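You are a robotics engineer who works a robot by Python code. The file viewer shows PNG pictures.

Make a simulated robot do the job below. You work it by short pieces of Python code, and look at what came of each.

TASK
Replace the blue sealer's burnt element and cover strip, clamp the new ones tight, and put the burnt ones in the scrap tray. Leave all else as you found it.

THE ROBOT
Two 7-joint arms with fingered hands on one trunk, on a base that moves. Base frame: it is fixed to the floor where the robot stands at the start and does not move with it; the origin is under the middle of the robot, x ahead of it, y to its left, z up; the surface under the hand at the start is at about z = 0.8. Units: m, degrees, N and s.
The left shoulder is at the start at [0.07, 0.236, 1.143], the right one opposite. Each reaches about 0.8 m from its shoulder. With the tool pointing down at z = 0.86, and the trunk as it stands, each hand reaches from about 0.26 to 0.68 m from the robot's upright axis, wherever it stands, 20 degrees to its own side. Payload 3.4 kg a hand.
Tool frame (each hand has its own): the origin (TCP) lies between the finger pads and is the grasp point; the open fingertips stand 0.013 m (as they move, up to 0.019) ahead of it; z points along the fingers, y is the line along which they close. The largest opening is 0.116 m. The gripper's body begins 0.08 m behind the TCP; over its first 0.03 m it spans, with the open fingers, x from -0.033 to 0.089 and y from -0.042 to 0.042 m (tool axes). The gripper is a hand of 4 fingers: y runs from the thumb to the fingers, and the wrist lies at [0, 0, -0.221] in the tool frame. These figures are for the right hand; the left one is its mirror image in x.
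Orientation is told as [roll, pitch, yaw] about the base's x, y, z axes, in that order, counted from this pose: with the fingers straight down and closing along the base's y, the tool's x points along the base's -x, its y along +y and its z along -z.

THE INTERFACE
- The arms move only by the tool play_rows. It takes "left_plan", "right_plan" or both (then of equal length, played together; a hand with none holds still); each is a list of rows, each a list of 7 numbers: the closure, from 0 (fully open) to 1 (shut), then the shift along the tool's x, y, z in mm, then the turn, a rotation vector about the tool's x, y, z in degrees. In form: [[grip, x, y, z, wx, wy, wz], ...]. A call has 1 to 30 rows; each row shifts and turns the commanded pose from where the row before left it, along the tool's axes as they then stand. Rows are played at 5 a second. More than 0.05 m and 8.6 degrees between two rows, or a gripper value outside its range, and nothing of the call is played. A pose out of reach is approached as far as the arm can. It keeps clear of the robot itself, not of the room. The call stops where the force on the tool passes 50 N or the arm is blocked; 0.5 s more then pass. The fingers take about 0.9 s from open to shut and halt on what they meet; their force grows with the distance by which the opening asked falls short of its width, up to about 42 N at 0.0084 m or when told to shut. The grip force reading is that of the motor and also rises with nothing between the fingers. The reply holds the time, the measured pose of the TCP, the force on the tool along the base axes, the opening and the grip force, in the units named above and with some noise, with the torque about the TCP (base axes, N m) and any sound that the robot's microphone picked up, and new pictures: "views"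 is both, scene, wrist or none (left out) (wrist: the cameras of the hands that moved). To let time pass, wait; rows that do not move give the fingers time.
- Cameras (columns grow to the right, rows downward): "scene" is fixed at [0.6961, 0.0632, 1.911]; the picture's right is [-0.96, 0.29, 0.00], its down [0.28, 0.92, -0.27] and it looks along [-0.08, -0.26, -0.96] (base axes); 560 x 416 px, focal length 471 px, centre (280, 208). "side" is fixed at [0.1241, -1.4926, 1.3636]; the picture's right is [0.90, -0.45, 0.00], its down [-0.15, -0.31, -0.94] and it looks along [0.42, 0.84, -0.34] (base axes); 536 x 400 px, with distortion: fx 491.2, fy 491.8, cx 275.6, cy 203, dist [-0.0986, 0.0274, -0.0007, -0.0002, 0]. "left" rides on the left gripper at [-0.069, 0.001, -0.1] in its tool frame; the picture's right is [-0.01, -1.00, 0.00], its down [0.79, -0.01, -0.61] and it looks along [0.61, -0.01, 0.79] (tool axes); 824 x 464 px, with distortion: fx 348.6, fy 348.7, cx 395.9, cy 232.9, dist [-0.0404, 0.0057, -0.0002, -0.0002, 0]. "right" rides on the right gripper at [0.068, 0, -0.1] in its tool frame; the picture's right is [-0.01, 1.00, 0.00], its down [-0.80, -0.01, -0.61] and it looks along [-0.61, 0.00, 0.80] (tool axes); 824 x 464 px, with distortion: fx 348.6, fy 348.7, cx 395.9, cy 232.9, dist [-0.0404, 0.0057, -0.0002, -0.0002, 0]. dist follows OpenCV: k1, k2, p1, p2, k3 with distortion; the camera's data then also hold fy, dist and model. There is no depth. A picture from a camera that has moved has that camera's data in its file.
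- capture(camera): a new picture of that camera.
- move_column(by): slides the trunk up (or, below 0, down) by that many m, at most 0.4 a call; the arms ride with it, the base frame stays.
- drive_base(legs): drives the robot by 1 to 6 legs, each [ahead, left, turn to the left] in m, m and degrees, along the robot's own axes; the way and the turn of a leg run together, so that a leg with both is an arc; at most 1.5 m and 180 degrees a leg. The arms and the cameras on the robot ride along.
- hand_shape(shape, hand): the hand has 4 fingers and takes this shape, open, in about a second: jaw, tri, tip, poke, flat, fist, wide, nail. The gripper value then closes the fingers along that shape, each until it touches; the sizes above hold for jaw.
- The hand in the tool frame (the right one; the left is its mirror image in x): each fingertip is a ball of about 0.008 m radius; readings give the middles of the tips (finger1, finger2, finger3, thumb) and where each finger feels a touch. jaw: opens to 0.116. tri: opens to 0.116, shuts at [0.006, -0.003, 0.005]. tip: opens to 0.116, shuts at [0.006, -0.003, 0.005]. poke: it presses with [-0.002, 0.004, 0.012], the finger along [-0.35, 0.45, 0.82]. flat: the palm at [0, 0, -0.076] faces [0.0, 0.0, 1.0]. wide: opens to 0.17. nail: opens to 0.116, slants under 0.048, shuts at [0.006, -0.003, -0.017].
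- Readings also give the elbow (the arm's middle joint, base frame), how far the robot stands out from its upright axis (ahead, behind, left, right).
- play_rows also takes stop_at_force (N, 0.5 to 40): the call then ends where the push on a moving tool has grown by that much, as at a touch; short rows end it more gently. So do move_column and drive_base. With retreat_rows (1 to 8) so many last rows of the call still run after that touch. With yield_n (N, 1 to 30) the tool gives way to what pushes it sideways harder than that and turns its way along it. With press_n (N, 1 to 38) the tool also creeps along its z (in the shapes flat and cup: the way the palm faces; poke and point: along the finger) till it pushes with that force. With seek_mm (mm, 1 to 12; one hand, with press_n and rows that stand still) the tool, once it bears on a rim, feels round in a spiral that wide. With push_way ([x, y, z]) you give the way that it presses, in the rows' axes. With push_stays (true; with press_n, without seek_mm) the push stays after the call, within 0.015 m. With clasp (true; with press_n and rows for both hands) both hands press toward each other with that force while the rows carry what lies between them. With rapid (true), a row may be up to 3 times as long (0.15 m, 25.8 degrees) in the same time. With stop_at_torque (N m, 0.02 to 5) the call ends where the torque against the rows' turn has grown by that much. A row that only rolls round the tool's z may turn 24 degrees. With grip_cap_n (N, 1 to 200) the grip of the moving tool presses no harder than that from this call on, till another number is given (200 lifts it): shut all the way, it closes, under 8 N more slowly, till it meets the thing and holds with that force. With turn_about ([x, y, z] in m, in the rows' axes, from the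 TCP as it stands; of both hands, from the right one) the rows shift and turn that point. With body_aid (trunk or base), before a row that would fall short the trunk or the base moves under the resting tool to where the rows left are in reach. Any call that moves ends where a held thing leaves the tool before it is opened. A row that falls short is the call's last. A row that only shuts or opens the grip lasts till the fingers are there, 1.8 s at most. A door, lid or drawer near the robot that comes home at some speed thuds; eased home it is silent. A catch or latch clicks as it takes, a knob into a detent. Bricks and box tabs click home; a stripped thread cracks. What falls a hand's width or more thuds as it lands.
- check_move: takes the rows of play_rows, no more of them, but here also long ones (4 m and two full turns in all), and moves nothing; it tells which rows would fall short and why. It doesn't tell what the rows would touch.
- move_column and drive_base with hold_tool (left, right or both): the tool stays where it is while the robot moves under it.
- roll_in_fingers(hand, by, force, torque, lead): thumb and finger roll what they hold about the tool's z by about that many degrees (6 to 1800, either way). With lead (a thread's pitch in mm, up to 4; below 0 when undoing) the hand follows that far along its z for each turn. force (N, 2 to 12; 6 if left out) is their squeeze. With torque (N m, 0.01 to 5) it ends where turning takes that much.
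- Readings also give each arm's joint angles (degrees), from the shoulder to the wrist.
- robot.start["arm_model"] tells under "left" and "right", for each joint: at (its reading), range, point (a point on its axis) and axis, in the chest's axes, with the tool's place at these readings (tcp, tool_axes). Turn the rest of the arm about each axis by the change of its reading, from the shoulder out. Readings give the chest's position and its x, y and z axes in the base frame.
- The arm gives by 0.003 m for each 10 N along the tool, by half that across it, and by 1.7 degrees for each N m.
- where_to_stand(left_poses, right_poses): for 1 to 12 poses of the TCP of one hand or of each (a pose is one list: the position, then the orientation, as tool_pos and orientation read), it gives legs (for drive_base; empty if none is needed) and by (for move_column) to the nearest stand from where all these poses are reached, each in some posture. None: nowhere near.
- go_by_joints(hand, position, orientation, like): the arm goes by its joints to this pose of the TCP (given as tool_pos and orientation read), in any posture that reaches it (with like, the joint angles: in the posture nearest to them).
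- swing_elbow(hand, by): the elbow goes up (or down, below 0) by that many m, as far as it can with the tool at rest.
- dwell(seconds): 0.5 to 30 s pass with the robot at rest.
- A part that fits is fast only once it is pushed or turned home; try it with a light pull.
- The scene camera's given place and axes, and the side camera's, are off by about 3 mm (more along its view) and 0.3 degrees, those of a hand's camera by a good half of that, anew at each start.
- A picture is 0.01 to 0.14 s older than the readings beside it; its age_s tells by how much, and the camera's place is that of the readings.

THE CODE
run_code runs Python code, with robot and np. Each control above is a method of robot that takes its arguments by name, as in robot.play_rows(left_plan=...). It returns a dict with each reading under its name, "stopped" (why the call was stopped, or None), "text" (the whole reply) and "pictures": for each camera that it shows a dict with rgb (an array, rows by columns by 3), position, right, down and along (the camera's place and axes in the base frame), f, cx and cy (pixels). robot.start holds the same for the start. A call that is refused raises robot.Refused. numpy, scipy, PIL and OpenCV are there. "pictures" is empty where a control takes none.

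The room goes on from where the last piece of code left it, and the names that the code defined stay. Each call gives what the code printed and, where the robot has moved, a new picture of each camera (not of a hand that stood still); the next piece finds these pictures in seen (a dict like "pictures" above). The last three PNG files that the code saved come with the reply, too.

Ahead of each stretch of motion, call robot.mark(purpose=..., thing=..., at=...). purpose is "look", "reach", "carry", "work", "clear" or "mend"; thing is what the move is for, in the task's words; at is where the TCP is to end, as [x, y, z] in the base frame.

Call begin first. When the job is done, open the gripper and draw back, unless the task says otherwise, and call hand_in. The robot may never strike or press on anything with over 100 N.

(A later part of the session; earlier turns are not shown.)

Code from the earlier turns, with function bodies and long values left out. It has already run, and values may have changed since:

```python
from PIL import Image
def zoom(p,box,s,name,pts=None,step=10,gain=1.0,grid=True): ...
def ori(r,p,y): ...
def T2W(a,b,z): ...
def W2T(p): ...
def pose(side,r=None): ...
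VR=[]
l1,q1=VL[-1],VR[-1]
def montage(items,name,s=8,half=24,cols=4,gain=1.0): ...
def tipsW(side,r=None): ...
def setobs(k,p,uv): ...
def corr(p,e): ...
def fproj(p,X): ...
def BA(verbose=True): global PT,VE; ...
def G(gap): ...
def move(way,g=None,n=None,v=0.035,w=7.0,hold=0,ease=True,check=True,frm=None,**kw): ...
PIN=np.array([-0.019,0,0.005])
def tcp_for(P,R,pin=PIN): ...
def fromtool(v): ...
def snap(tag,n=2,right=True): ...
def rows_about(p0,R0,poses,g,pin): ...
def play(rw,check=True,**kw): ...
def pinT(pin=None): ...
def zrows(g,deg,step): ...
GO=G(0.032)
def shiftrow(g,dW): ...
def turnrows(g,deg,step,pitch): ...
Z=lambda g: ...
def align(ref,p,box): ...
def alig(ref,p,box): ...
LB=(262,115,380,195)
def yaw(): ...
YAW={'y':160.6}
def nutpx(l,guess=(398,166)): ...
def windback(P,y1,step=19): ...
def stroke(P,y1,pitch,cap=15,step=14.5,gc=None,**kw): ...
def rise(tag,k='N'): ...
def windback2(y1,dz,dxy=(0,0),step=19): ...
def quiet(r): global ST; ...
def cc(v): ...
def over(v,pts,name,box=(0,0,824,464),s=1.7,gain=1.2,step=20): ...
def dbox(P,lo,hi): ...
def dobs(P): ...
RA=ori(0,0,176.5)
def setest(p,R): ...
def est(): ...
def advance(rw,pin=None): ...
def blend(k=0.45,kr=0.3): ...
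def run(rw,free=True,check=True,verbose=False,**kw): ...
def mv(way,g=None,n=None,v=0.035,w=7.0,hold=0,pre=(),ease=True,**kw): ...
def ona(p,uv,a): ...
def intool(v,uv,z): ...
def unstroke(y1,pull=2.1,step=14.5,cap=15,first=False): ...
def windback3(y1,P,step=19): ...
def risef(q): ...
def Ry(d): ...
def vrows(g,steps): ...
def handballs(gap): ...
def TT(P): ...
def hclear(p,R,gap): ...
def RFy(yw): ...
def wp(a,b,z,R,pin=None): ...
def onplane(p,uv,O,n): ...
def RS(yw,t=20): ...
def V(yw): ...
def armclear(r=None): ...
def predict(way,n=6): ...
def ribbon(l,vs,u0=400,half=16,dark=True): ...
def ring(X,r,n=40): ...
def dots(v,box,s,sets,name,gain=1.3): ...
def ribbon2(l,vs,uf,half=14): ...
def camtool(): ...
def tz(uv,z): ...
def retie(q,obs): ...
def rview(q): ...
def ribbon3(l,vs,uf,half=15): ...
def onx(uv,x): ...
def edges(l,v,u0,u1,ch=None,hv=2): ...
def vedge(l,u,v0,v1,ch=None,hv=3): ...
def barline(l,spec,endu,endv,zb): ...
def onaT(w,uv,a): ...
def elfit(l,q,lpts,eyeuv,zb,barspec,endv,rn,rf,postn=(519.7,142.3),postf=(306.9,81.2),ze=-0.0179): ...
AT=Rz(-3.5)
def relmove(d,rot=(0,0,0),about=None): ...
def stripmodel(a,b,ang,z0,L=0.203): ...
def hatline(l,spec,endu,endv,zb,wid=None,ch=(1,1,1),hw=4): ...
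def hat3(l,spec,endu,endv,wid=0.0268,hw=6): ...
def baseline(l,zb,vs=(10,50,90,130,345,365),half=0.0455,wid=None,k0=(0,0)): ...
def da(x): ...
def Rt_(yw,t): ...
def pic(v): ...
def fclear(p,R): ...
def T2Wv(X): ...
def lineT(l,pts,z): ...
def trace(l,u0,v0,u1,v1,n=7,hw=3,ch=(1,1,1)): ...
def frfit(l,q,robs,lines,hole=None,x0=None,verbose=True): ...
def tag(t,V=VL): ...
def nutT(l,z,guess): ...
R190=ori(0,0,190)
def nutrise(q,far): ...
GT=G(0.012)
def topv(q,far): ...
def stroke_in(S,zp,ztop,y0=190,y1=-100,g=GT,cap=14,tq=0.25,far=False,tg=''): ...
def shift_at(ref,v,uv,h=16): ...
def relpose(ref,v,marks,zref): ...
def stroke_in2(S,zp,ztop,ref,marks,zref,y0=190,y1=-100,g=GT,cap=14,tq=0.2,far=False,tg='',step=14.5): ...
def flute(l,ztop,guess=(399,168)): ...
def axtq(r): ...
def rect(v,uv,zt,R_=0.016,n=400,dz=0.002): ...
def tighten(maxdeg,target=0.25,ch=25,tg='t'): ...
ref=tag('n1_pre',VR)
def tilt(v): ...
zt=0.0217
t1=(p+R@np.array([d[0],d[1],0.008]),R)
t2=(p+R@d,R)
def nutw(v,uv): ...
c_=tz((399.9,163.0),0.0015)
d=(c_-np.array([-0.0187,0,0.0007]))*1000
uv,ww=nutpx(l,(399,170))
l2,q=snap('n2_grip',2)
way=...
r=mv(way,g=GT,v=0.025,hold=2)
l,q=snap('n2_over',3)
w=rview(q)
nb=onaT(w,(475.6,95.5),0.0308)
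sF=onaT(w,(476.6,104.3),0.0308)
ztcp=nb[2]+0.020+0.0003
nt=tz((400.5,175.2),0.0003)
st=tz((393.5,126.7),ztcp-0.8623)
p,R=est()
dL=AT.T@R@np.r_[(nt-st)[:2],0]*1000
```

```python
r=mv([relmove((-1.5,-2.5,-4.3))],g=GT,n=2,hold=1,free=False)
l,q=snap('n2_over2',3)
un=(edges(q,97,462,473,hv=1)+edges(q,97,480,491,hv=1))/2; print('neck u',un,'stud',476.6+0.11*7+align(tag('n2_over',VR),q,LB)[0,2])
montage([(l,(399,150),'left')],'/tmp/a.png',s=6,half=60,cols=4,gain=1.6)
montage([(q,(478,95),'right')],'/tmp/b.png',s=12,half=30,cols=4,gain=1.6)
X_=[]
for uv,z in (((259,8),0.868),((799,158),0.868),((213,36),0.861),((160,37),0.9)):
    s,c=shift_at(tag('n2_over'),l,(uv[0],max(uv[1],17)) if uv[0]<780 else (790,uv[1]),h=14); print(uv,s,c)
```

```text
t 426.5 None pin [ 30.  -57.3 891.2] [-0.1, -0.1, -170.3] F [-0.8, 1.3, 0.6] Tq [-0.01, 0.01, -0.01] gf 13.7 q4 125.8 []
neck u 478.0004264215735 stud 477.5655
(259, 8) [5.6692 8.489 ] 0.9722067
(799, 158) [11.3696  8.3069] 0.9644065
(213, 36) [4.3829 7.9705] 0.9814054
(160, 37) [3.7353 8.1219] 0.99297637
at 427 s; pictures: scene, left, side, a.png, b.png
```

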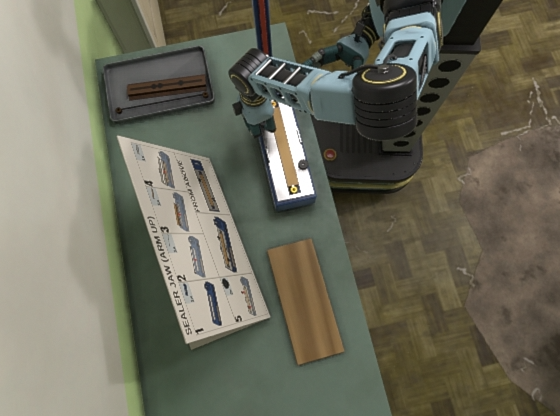

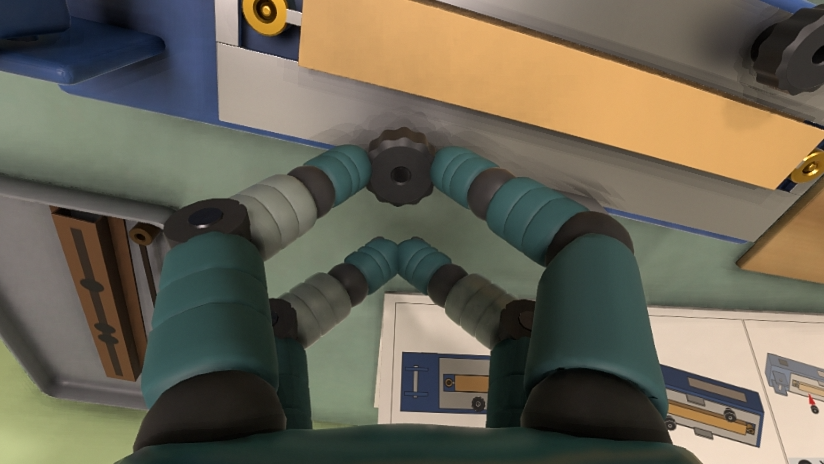

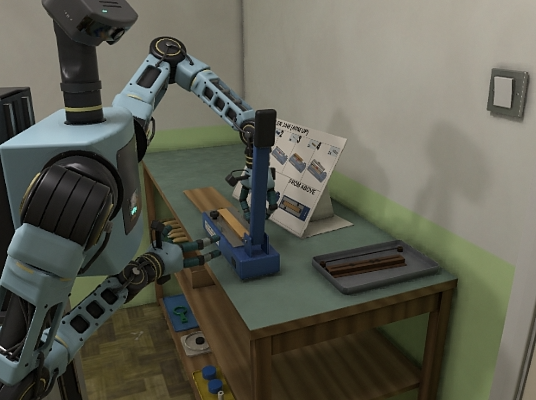

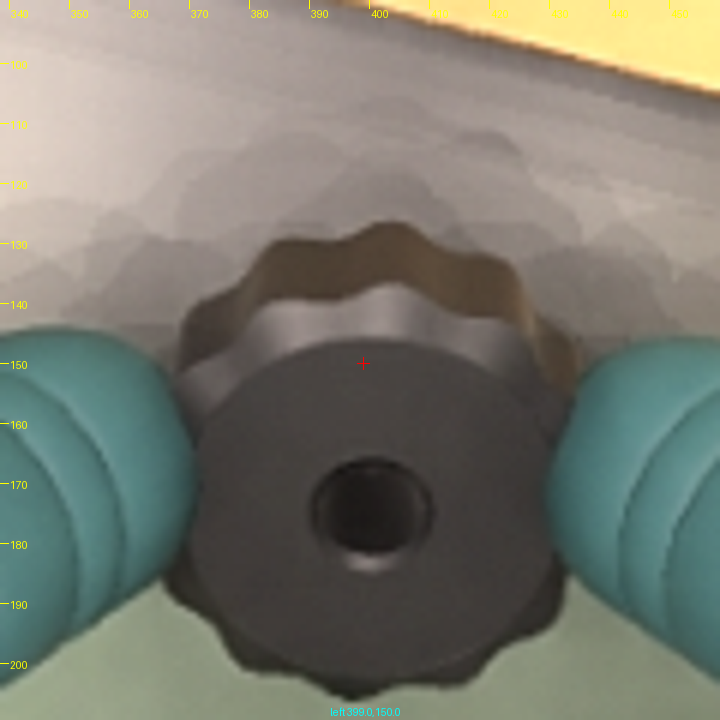

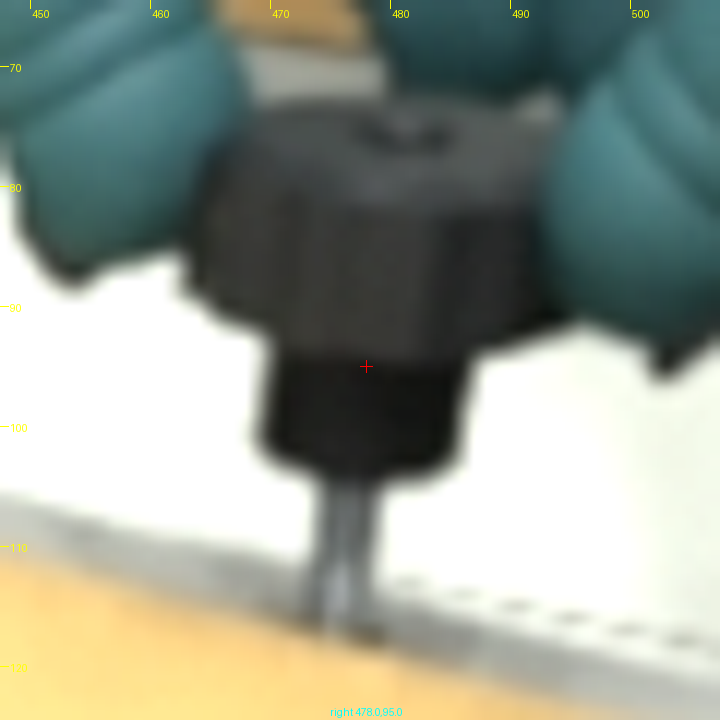

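```python
r=run(vrows(GT,[-1,-1.5,-2,-2,-1.5,-1,-1,-1,-1,-1]),stop_at_force=1.8,free=False,check=False)
l,q=snap('n2_on',3); print(r.get('left_touch'),nutpx(l,(399,172)))
montage([(q,(478,100),'now'),(tag('f5a',VR),(478,100),'f5a')],'/tmp/b.png',s=10,half=30,cols=4,gain=1.6)
montage([(l,(399,160),'left')],'/tmp/a.png',s=5,half=60,cols=4,gain=1.6)
```

```text
t 428.8 stopped in row 9 (left hand): the force on the tool changed by as much as was asked; the commanded pose now lies on the row's line, as far along as the tool got pin [ 30.4 -57.4 881. ] [0.0, -0.2, -170.3] F [1.5, 0.5, -2.1] Tq [-0.01, -0.01, -0.04] gf 13.4 q4 125.6 []
[[-0.0191, 0.0108, 0.0037], None, None, [-0.0175, -0.0129, 0.0036]] (array([402. , 172.4]), np.int32(15))
at 429 s; pictures: scene, left, side, b.png, a.png
```

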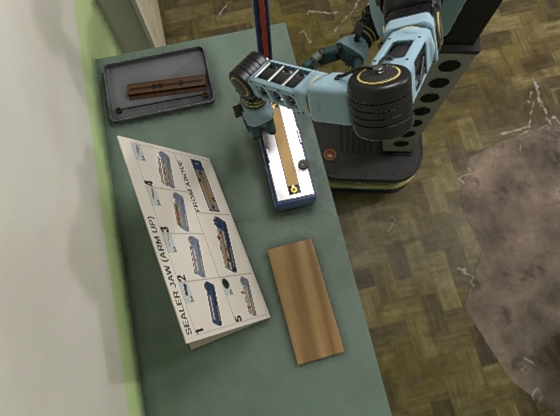

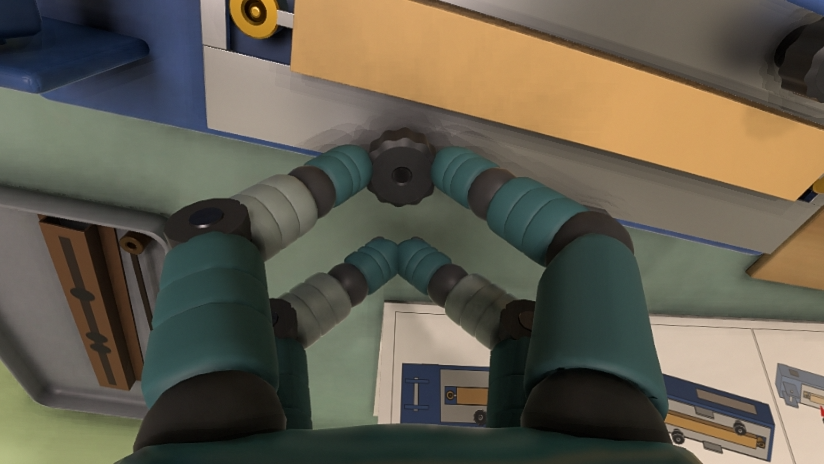

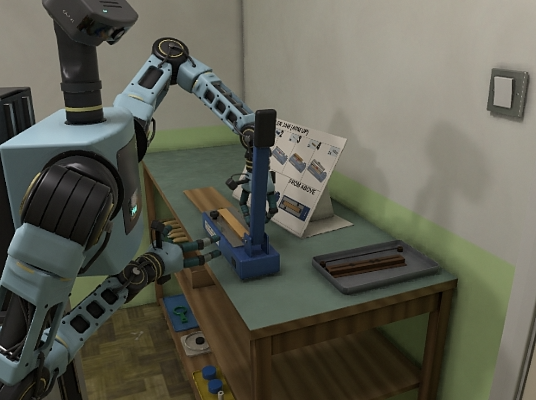

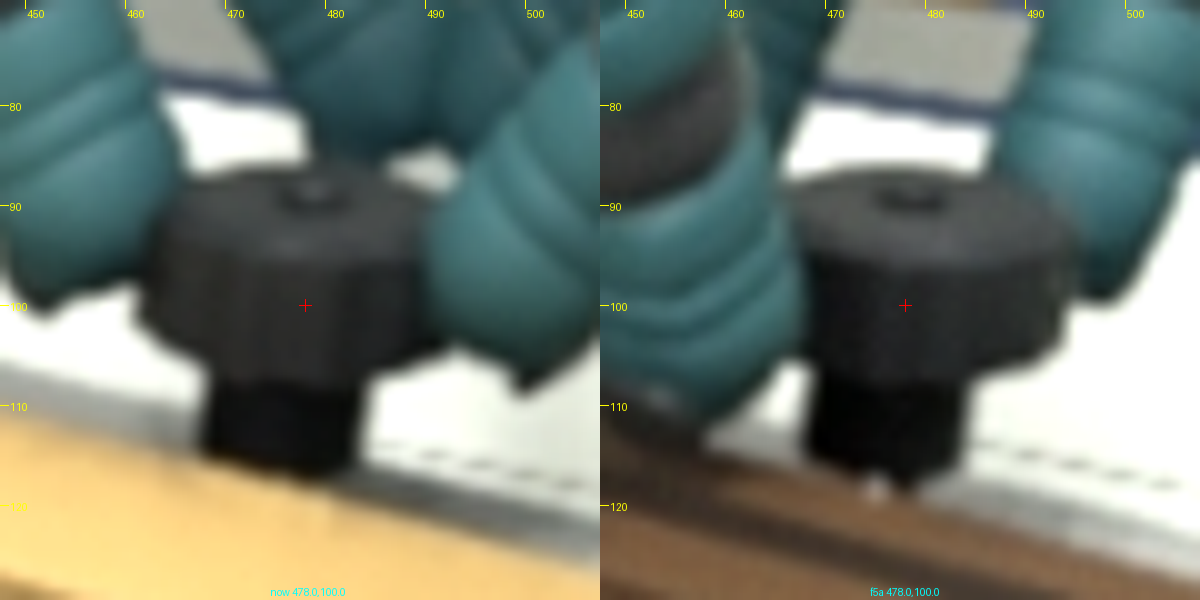

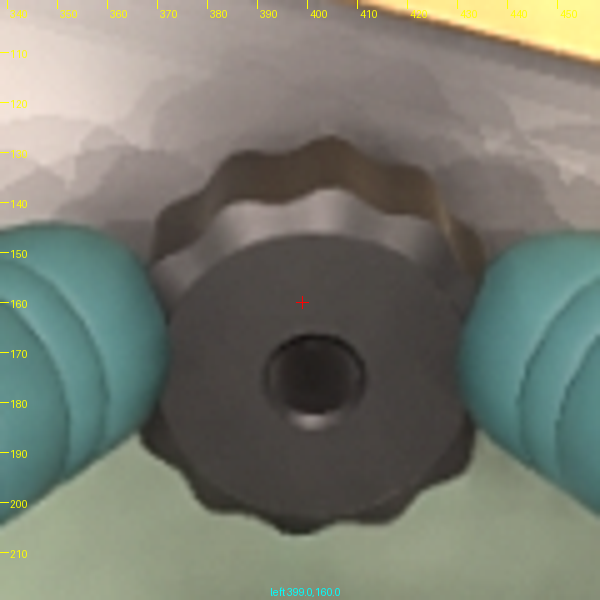

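```python
robot.mark(purpose='work',thing='second thumb nut',at=[float(x) for x in wp(0.0308,-0.0565,0.880,ori(0,0,-100))[0]])
REFF=l; MF=[((254,20),0.868),((293,70),0.870),((208,128),0.861),((148,45),0.9),((133,243),0.815),((755,268),0.809),((409,385),0.83)]
MF=[MF[i] for i in (0,1,2,4,5)]
tr=[list(x) for x in turnrows(GT,-16,8,0.8)+turnrows(GT,-24,12,0.8)+turnrows(GT,-250,14.5,0.8)]
tr[0][3]+=0.7
r=run(tr+[Z(GT)]*2,free=False,check=True,turn_about=[-0.0177,-0.0004,0.005],rapid=True,grip_cap_n=14,stop_at_torque=0.3); YAW['y']=-100
l,q=snap('u1b',3); print(axtq(r),r.get('left_touch'),tilt(q))
def borev(q,u=479,v0=84,v1=97):
    g=q['rgb'].astype(float).mean(2); d=align(ref,q,LB)[:,2]
    return round(float(vedge(q,u,v0-2,v0+8,hv=2)-d[1]),2)
print(borev(q),borev(q1),borev(tag('f5a',VR)))
montage([(tag('n2_on',VR),(478,100),'before'),(q,(478,100),'now')],'/tmp/b.png',s=10,half=30,cols=4,gain=1.6)
montage([(REFF,(399,160),'before'),(l,(399,160),'after')],'/tmp/a.png',s=5,half=60,cols=4,gain=1.6)
```

```text
t 433.8 None pin [ 32.  -57.3 880.2] [0.3, 0.1, -100.1] F [1.97, 1.78, 0.65] Tq [0.03, -0.02, 0.07] gf 13.6 q4 129.2 []
0.039 [[-0.0187, 0.0116, 0.0038], None, None, [-0.0175, -0.0123, 0.0041]] [81.81, 134.12, 179.04, 138.39, 100.43, 55.79]
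86.76 90.02 86.02
at 434 s; pictures: scene, left, side, b.png, a.png
```

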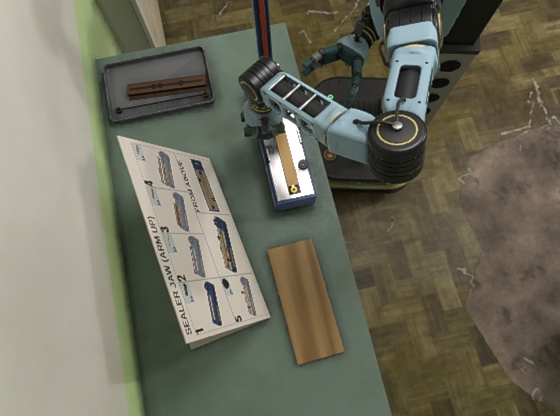

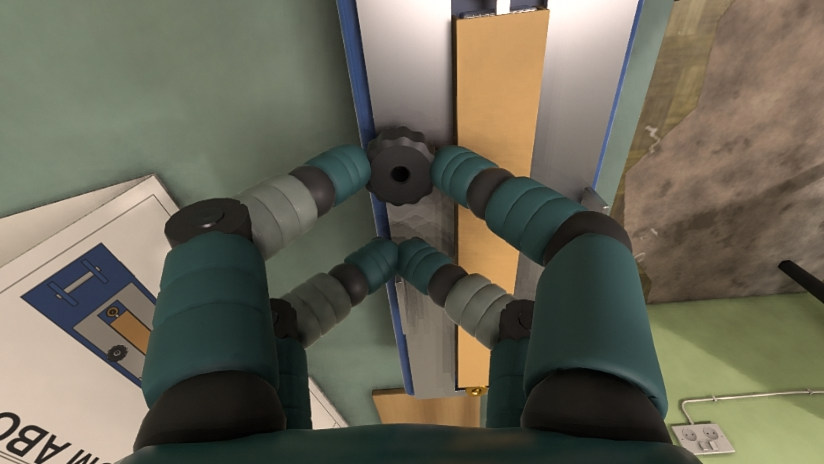

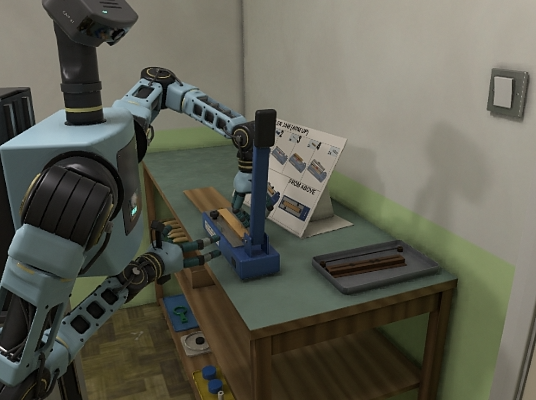

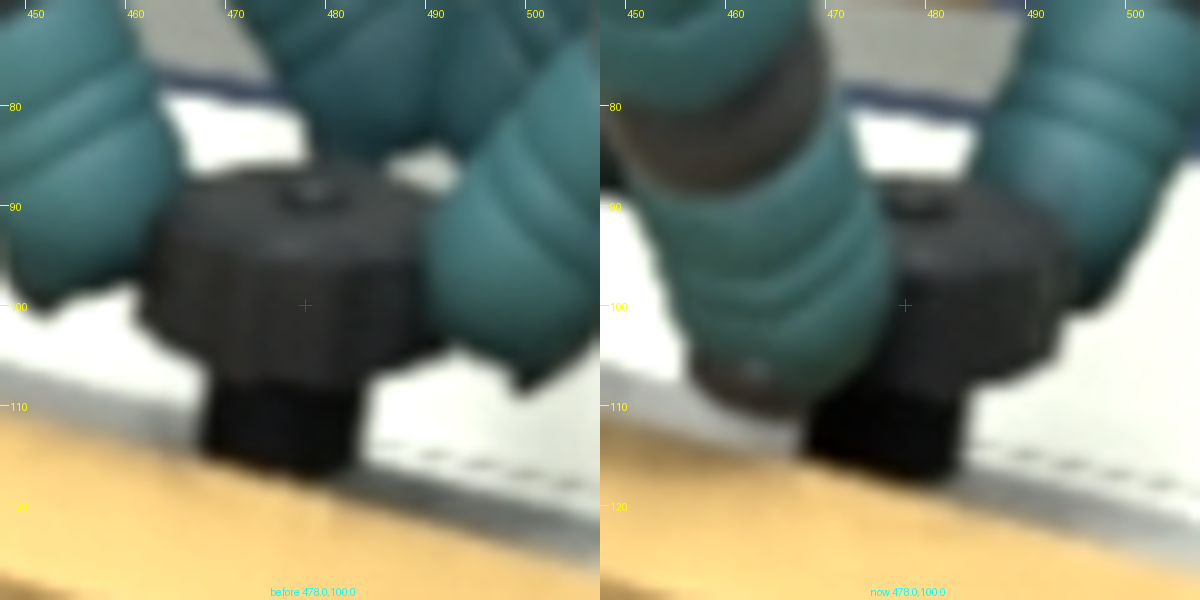

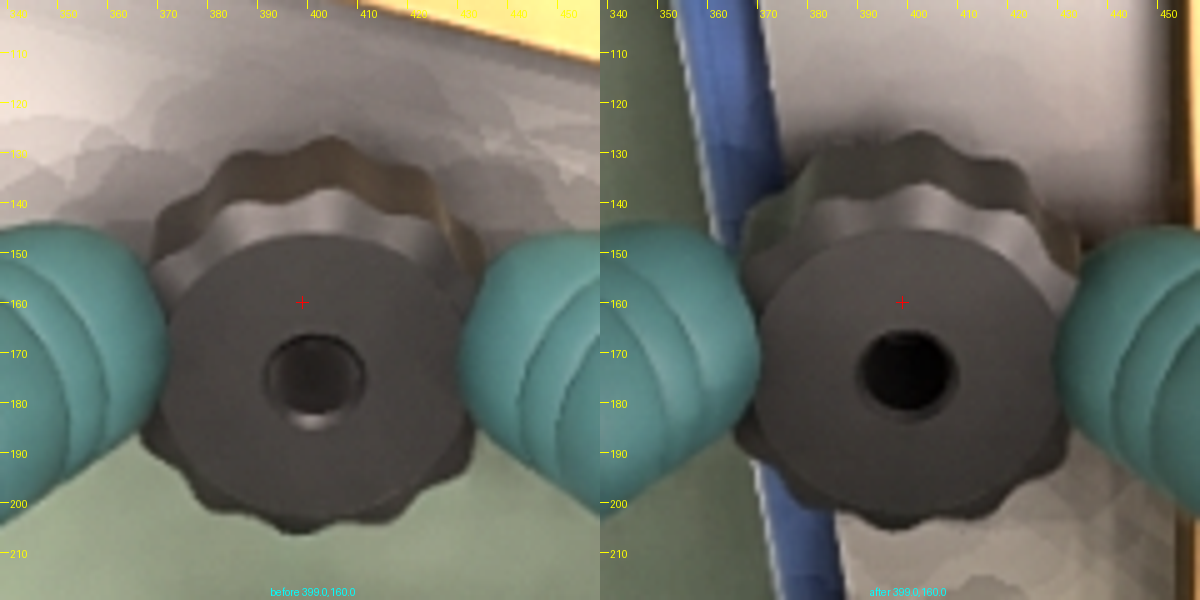

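```python
SFF=(0.0308,-0.0565)
p,R=est(); pm,Rm=pose('left'); setest(0.5*p+0.5*pm,R)
for i,zt_ in ((2,0.8840),(3,0.8834),(4,0.8828)):
    r=stroke_in2(SFF,0.8803,zt_,REFF,MF,0.8856,tg=f'u{i}',tq=0.25)
    q=VR[-1]; print('   torque',axtq(r),'top',borev(q),'tilt',tilt(q)[:3],'open tilt',tilt(VR[-2])[1:3])
    if r['stopped']: break
montage([(tag(t,VR),(478,102),t) for t in ('u1b','u2b','u3b','u4b') if any(v['tag']==t for v in VR)]+[(alig(q,q1,LB)[0],(478,102),'start')],'/tmp/b.png',s=6,half=26,cols=5,gain=1.6)
```

```text
t 438.4 None pin [ 30.4 -57.4 881.4] [-0.2, 0.1, -170.1] F [0.4, -0.4, 0.4] Tq [0.03, 0.01, 0.0] gf 0.0 q4 125.6 []
   meas-est mm [-0.4 -0.9  1.1] deg [ 0.18 -0.07 -0.04]
   rel mm [ 0.59 -1.6  -0.26] deg [ 0.09  0.15 -0.23] chi 4.2 match [0.98, 0.98, 0.98, 0.89, 0.98]
   nut px [394.5  171.96] off [1.4 1.3 0.7] z vis/read 880.9 881.4
t 439.2 None pin [ 31.7 -57.5 879.7] [-0.1, 0.1, -170.2] F [0.3, -0.6, 0.2] Tq [0.0, 0.02, 0.01] gf 0.0 q4 125.1 []
t 444.2 None pin [ 31.9 -56.3 879.9] [-0.1, 0.2, -100.4] F [-0.2, 5.8, -0.2] Tq [0.06, 0.0, 0.01] gf 14.1 q4 128.6 []
   [[-0.0182, 0.0125, 0.0045], None, None, [-0.0191, -0.0116, 0.004]]
   torque 0.034 top 87.76 tilt [81.65, 133.96, 178.73] open tilt [134.14, 178.97]
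t 449.7 None pin [ 31.7 -56.7 878.6] [-0.1, -0.2, -170.2] F [-0.6, 0.5, 0.1] Tq [0.01, 0.0, -0.01] gf 0.1 q4 124.7 []
   meas-est mm [ 0.9 -0.2 -1.8] deg [-0.    0.22 -0.13]
   rel mm [-2.55 -5.63 -4.  ] deg [-1.22 -0.1   0.93] chi 15689.2 match [0.49, 0.96, 0.98, 0.92, 0.97]
   nut px [402.5  167.84] off [ 1.3 -1.4  2.8] z vis/read 884.6 878.6
t 450.4 None pin [ 34.2 -57.8 877.3] [0.0, -0.2, -170.5] F [-0.4, 0.9, 0.0] Tq [0.03, 0.03, 0.02] gf 0.1 q4 124.4 []
t 455.8 None pin [ 32.3 -53.5 875.9] [-0.1, 0.1, -100.6] F [-1.9, 7.6, 0.4] Tq [0.02, 0.02, -0.04] gf 13.7 q4 128.4 []
   [[-0.0207, 0.0125, 0.0044], None, None, [-0.0203, -0.0136, 0.0035]]
   torque 0.022 top 88.48 tilt [82.26, 135.2, 178.7] open tilt [134.11, 178.96]
t 461.0 None pin [ 33.7 -57.8 878.9] [-0.3, 0.0, -170.4] F [0.3, -0.3, 0.3] Tq [0.01, 0.0, 0.0] gf 0.1 q4 124.8 []
   meas-est mm [ 2.9 -1.4 -1.4] deg [ 0.23  0.02 -0.31]
   rel mm [ 9.2   5.12 11.48] deg [ 1.08  1.6  -0.78] chi 14447.1 match [0.32, 0.97, 0.96, 0.96, 0.96]
   nut px [404.   167.52] off [-4.3 -1.5 -8.7] z vis/read 869.1 878.9
Traceback (most recent call last):
  File "code156", line 4, in <module>
    r=stroke_in2(SFF,0.8803,zt_,REFF,MF,0.8856,tg=f'u{i}',tq=0.25)
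  File "code136", line 7, in stroke_in2
    assert np.linalg.norm(d)<4
           ^^^^^^^^^^^^^^^^^^^
AssertionError
at 461 s; pictures: scene, left, side
```

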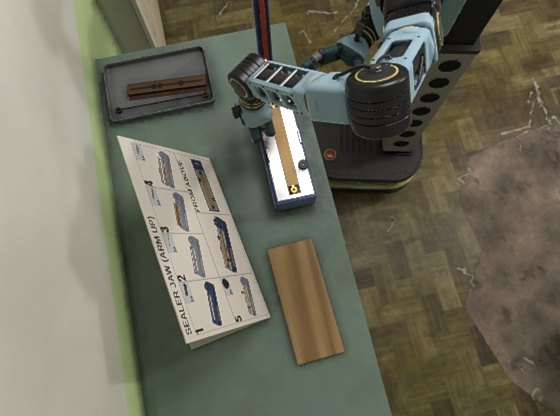

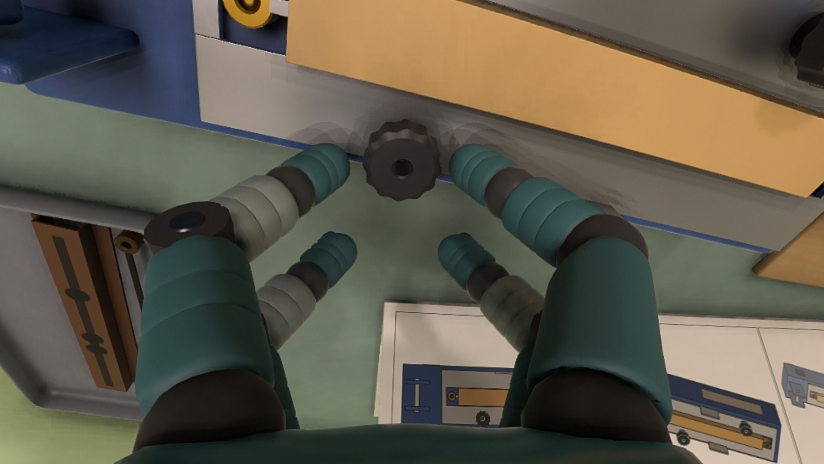

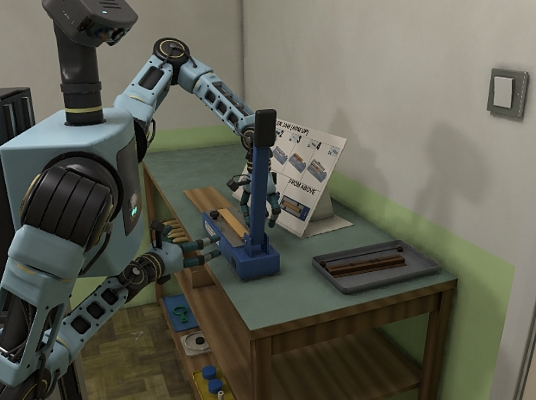

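```python
MF=MF[1:]
for t in ('u2a','u3a','u4a'): x=relpose(REFF,tag(t),MF,0.8856)
l,q=tag('u4a'),tag('u4a',VR)
q0_=tag('n2_pre',VR)
print('sealer vs card',align(q0_,q,LB)[:,2]-align(q0_,q,(690,110,800,200))[:,2], align(q1,q,LB)[:,2]-align(q1,q,(40,45,160,110))[:,2])
M=Image.new('RGB',(1584,1056))
for i,v in enumerate([q0_,tag('u3b',VR),q]):
    a,_=alig(q0_,v,LB); im=zoom(a,(240,55,580,205),2.33,'/tmp/_a.bmp',gain=1.3,step=20); M.paste(im,((i%2)*792,(i//2)*352))
M.paste(zoom(tag('u3b'),(290,0,600,230),1.5,'/tmp/_a.bmp',gain=1.3,step=20),(792,352))
M.crop((0,0,1584,704)).save('/tmp/a.png')
montage([(v,uv,v['tag']) for uv in ((497,143),(300,88)) for v in (alig(q0_,q0_,LB)[0]|{'tag':'before'},alig(q0_,q,LB)[0]|{'tag':'now'})],'/tmp/b.png',s=8,half=24,cols=4,gain=1.3)
```

```text
rel mm [ 0.65 -1.55 -0.18] deg [ 0.1   0.16 -0.23] chi 2.4 match [0.98, 0.98, 0.89, 0.98]
   rel mm [3.08 0.73 2.09] deg [-0.03  0.11 -0.12] chi 0.7 match [0.96, 0.98, 0.92, 0.97]
   rel mm [ 3.64 -0.06  2.84] deg [ 0.08 -0.03  0.09] chi 2.4 match [0.97, 0.96, 0.96, 0.96]
sealer vs card [-0.0903 -0.0021] [0.1046 0.014 ]
at 461 s; pictures: a.png, b.png
```

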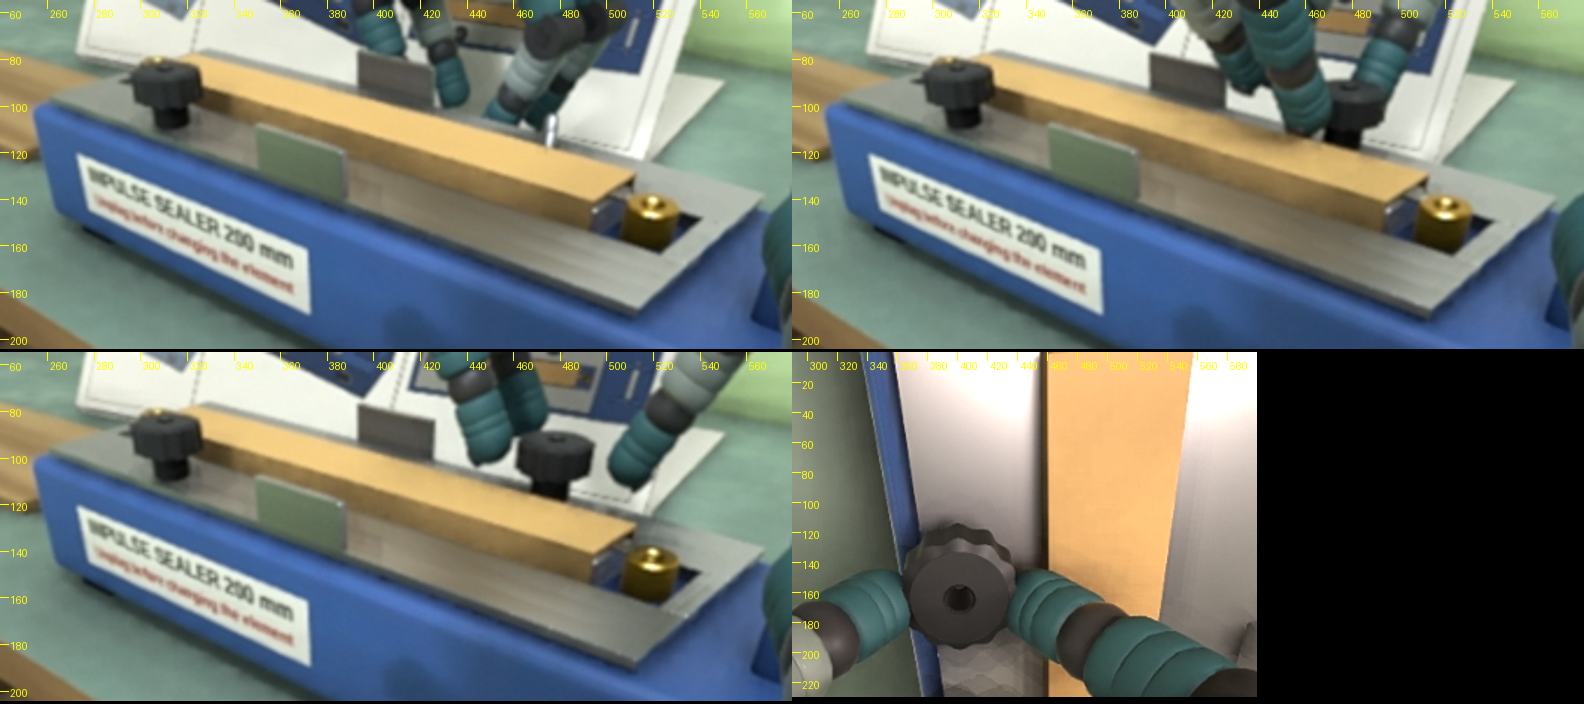

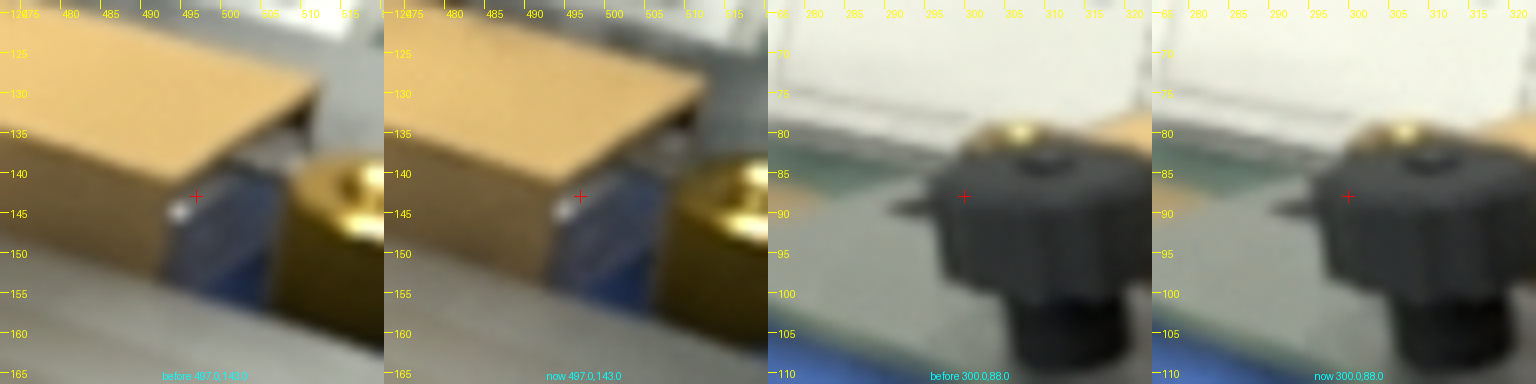

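```python
def centre(zp,ztop,tg,ref=REFF,marks=MF,zref=0.8856,S=SFF,l=None):
    if l is None: l,q=snap(tg+'a',2)
    x=relpose(ref,l,marks,zref); zv=zref-0.005-x[2]; zr=W2T(l['pose'][0]+l['pose'][1]@PIN)[2]; assert abs(zv-zr)<0.002; zn=0.7*zv+0.3*zr
    uv,ww=nutpx(l,(400,168)); c_=tz(uv+[0.3,0.8],zn+0.005-ztop); d=np.r_[(c_-np.array([-0.0187,0,0]))[:2],zn-zp]*1000
    print('   nut px',uv,'off',d.round(1),'z vis/read',round(zv*1000,1),round(zr*1000,1)); assert np.linalg.norm(d)<4
    p,R=est(); setest(T2W(S[0],S[1],zp)-R@d/1000-R@PIN,R)
    if np.hypot(*d[:2])>1.0 or abs(d[2])>0.8: run([[GO,0.8*d[0],0.8*d[1],d[2],0,0,0]],free=False,check=False)
def stroke(y0,y1,tg,g=GT,cap=14,tq=0.25,step=14.5):
    r=run([Z(g)]+turnrows(g,y1-y0,step,0.8),free=False,check=False,turn_about=list(PIN),rapid=True,grip_cap_n=cap,stop_at_torque=tq)
    YAW['y']=None if r['stopped'] else y1
    l,q=snap(tg+'b',2); print('  ',r.get('left_touch'),'torque',axtq(r),'top',borev(q),'tilt',tilt(q)[:3],flute(l,0.882,(399,167))); return r
centre(0.8800,0.8828,'u4',l=tag('u4a'))
r=stroke(190,-100,'u4')
if not r['stopped']:
    r=windback3(190,T2W(SFF[0],SFF[1],0.8798)); centre(0.8798,0.8822,'u5'); print('open tilt',tilt(VR[-1])[:3])
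    r=stroke(190,-100,'u5',tq=0.22)
q=VR[-1]
montage([(tag(t,VR),(478,102),t) for t in ('u2b','u3b','u4b','u5b') if any(v['tag']==t for v in VR)]+[(alig(q,q1,LB)[0],(478,102),'start')],'/tmp/b.png',s=6,half=26,cols=5,gain=1.6)
zoom(q,(240,50,600,230),4.4,'/tmp/a.png',gain=1.4)
```

```text
rel mm [ 3.64 -0.06  2.84] deg [ 0.08 -0.03  0.09] chi 2.4 match [0.97, 0.96, 0.96, 0.96]
   nut px [404.   167.52] off [-1.2 -1.6 -1.9] z vis/read 877.8 878.9
t 461.7 None pin [ 31.6 -55.3 879.8] [0.0, 0.0, -170.6] F [0.2, 0.6, 0.1] Tq [-0.02, 0.0, -0.01] gf 0.0 q4 125.1 []
t 466.7 None pin [ 32.2 -55.3 878.3] [0.1, -0.1, -100.5] F [-1.9, 1.5, -0.6] Tq [0.04, 0.03, 0.04] gf 14.0 q4 129.0 []
   [[-0.0194, 0.0132, 0.005], None, None, [-0.0189, -0.0124, 0.0048]] torque 0.081 top 89.2 tilt [83.07, 136.14, 178.46] (np.float64(8.9), np.float64(10.6), np.float64(0.45))
t 471.3 None pin [ 30.4 -55.6 882.4] [0.2, -0.2, -170.4] F [0.0, 0.7, 0.2] Tq [-0.01, 0.0, 0.0] gf 0.0 q4 125.1 []
   meas-est mm [-0.4  0.8  2.5] deg [-0.34  0.12 -0.24]
   rel mm [ 2.61 -2.22 -0.96] deg [-0.15 -0.23  0.16] chi 11.8 match [0.97, 0.96, 0.89, 0.94]
   nut px [395.   163.64] off [-0.4  1.3  2. ] z vis/read 881.6 882.4
t 471.9 None pin [ 30.8 -54.8 879.1] [0.0, -0.2, -170.6] F [-0.7, 0.1, 0.5] Tq [0.01, 0.01, 0.0] gf 0.0 q4 125.2 []
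open tilt [83.07, 136.01, 178.62]
t 477.0 None pin [ 32.  -57.8 879.4] [-0.1, 0.0, -100.3] F [-0.6, 0.8, -0.1] Tq [0.0, -0.02, 0.15] gf 13.7 q4 128.9 []
   [[-0.0188, 0.0132, 0.0049], None, None, [-0.0182, -0.012, 0.0038]] torque 0.164 top 89.98 tilt [83.47, 136.67, 178.43] (np.float64(-12.3), np.float64(2.0), np.float64(0.41))
at 477 s; pictures: scene, left, side, b.png, a.png
```

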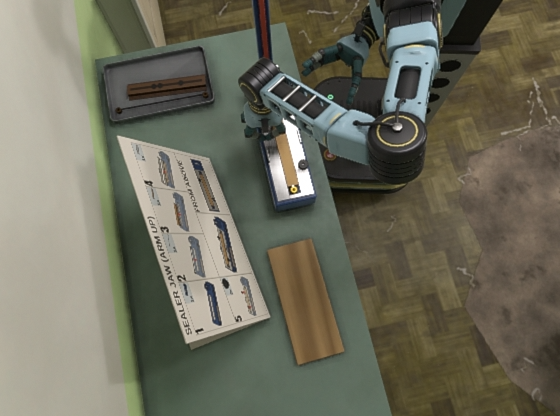

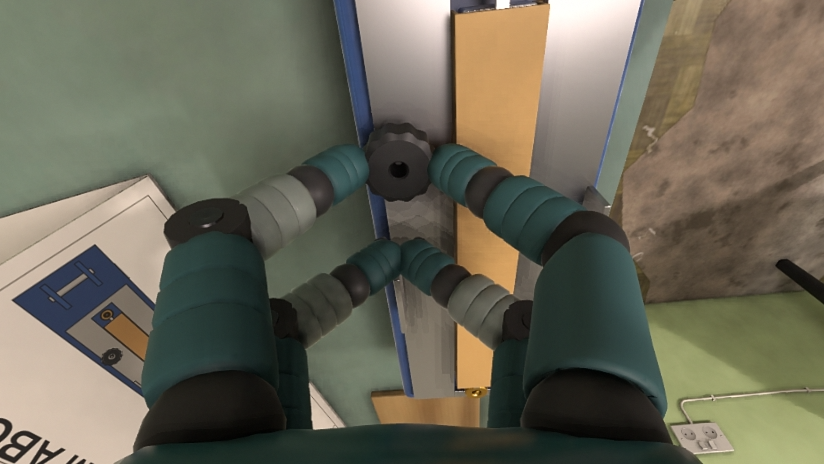

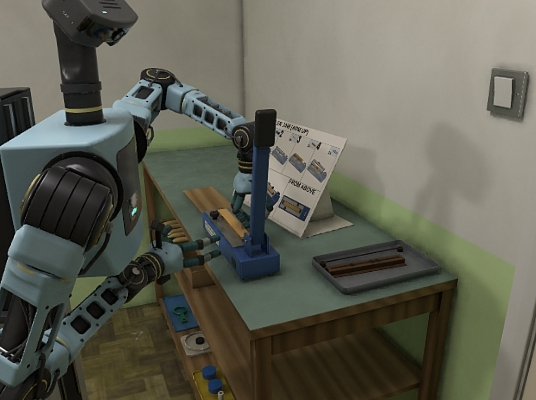

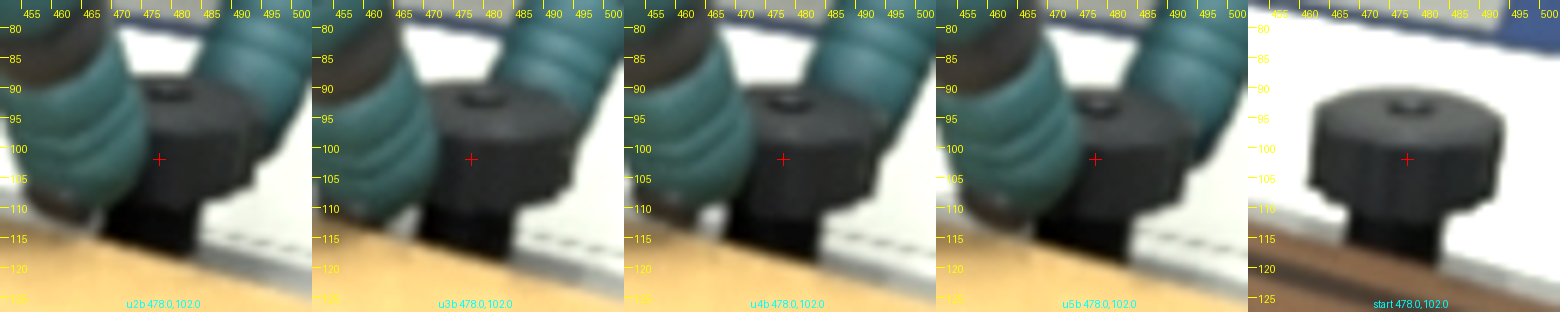

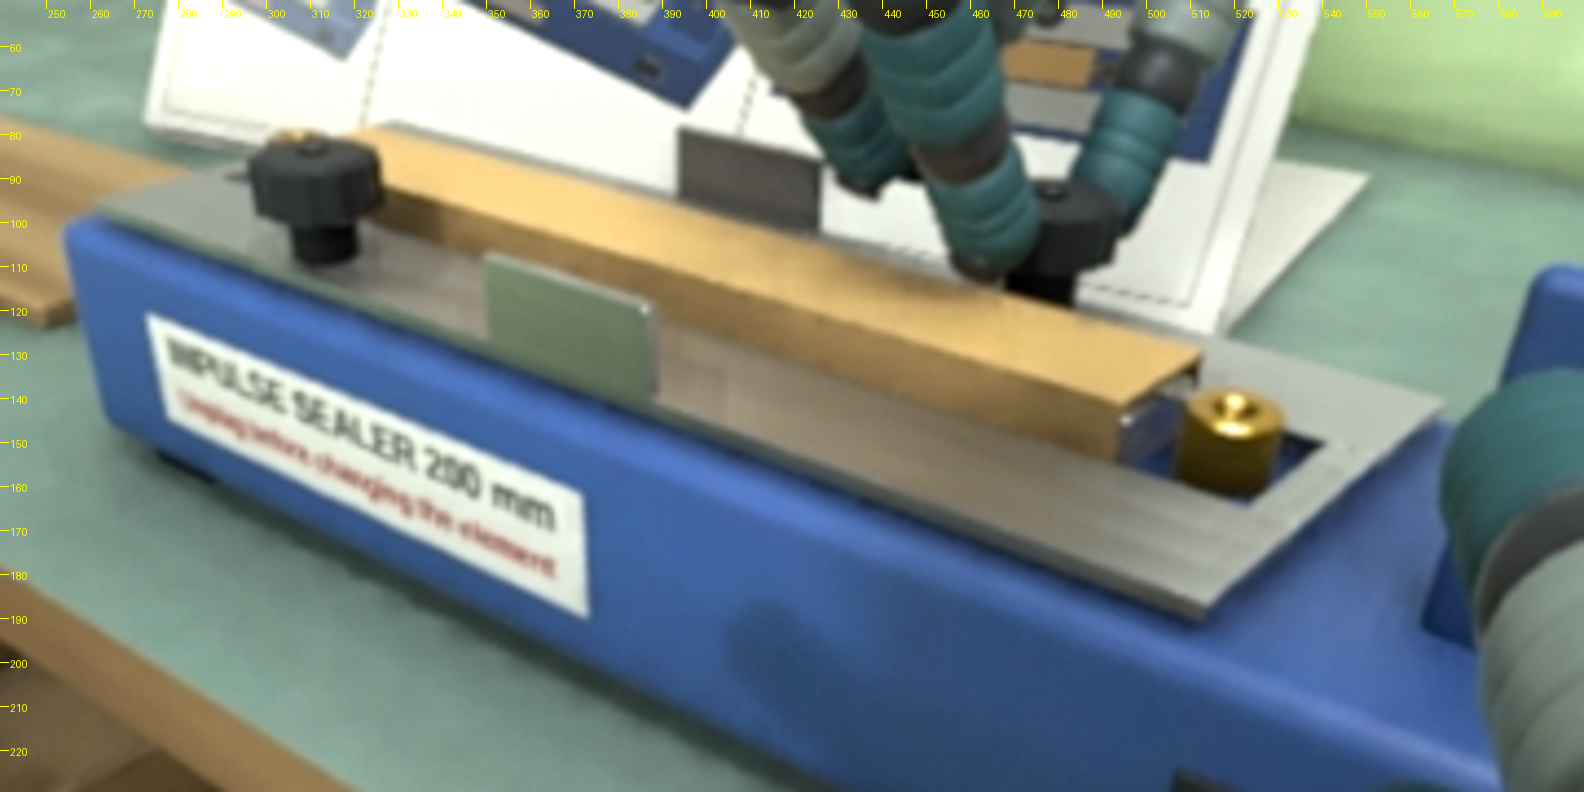

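```python
p,R=est(); pm,Rm=pose('left'); setest(0.5*p+0.5*pm,R)
r=run([Z(GO)],free=False,check=False); l,q=snap('u5o',4); print('top',borev(q),[ (t,borev(tag(t,VR))) for t in ('nutF_pre','f0a','f1a','f2a','f3a','f4a','f5a')],'tilt',tilt(q)[:3],flute(l,0.8813,(399,167)))
p,R=est(); rw=[list(x) for x in zrows(GO,110,19)]; rw[0][1:4]=R.T@(T2W(SFF[0],SFF[1],0.8795)-(p+R@PIN))*1000
r=run(rw+[Z(GO)],free=False,check=True,turn_about=list(PIN),rapid=True); YAW['y']=10
l,q=snap('u6a',2); uv,ww=nutpx(l,(399,167)); zn=0.5*(l['pose'][0][2]-0.005)+0.5*0.8795; d=(tz(uv+[0.3,0.8],zn+0.005-0.8813)-np.array([-0.0187,0,0]))*1000; d[2]=(zn-0.8793)*1000; print(uv,d,flute(l,0.8813))
montage([(l,(399,160),'u6a')],'/tmp/a.png',s=5,half=70,cols=4,gain=1.6)
montage([(tag('u5o',VR),(478,102),'open'),(alig(tag('u5o',VR),tag('f0a',VR),LB)[0],(478,102),'f0a'),(q,(478,102),'now')],'/tmp/b.png',s=8,half=30,cols=5,gain=1.6)
```

```text
t 478.3 None pin [ 31.9 -58.3 879.7] [-0.1, -0.2, -100.3] F [0.13, 0.42, -0.2] Tq [0.0, -0.04, 0.0] gf 0.1 q4 128.9 []
top 90.01 [('nutF_pre', 90.25), ('f0a', 90.26), ('f1a', 89.44), ('f2a', 88.71), ('f3a', 87.86), ('f4a', 87.05), ('f5a', 86.02)] tilt [80.47, 136.86, 178.62] (np.float64(-13.4), np.float64(3.1), np.float64(0.35))
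t 480.2 None pin [ 30.1 -56.3 878.8] [0.1, 0.2, 9.7] F [0.5, 0.5, -0.6] Tq [-0.02, 0.01, -0.01] gf 0.1 q4 133.5 []
[400.5 167.2] [-0.0084 -0.539  -0.1   ] (np.float64(3.8), np.float64(5.9), np.float64(0.3))
at 480 s; pictures: scene, left, side, a.png, b.png
```

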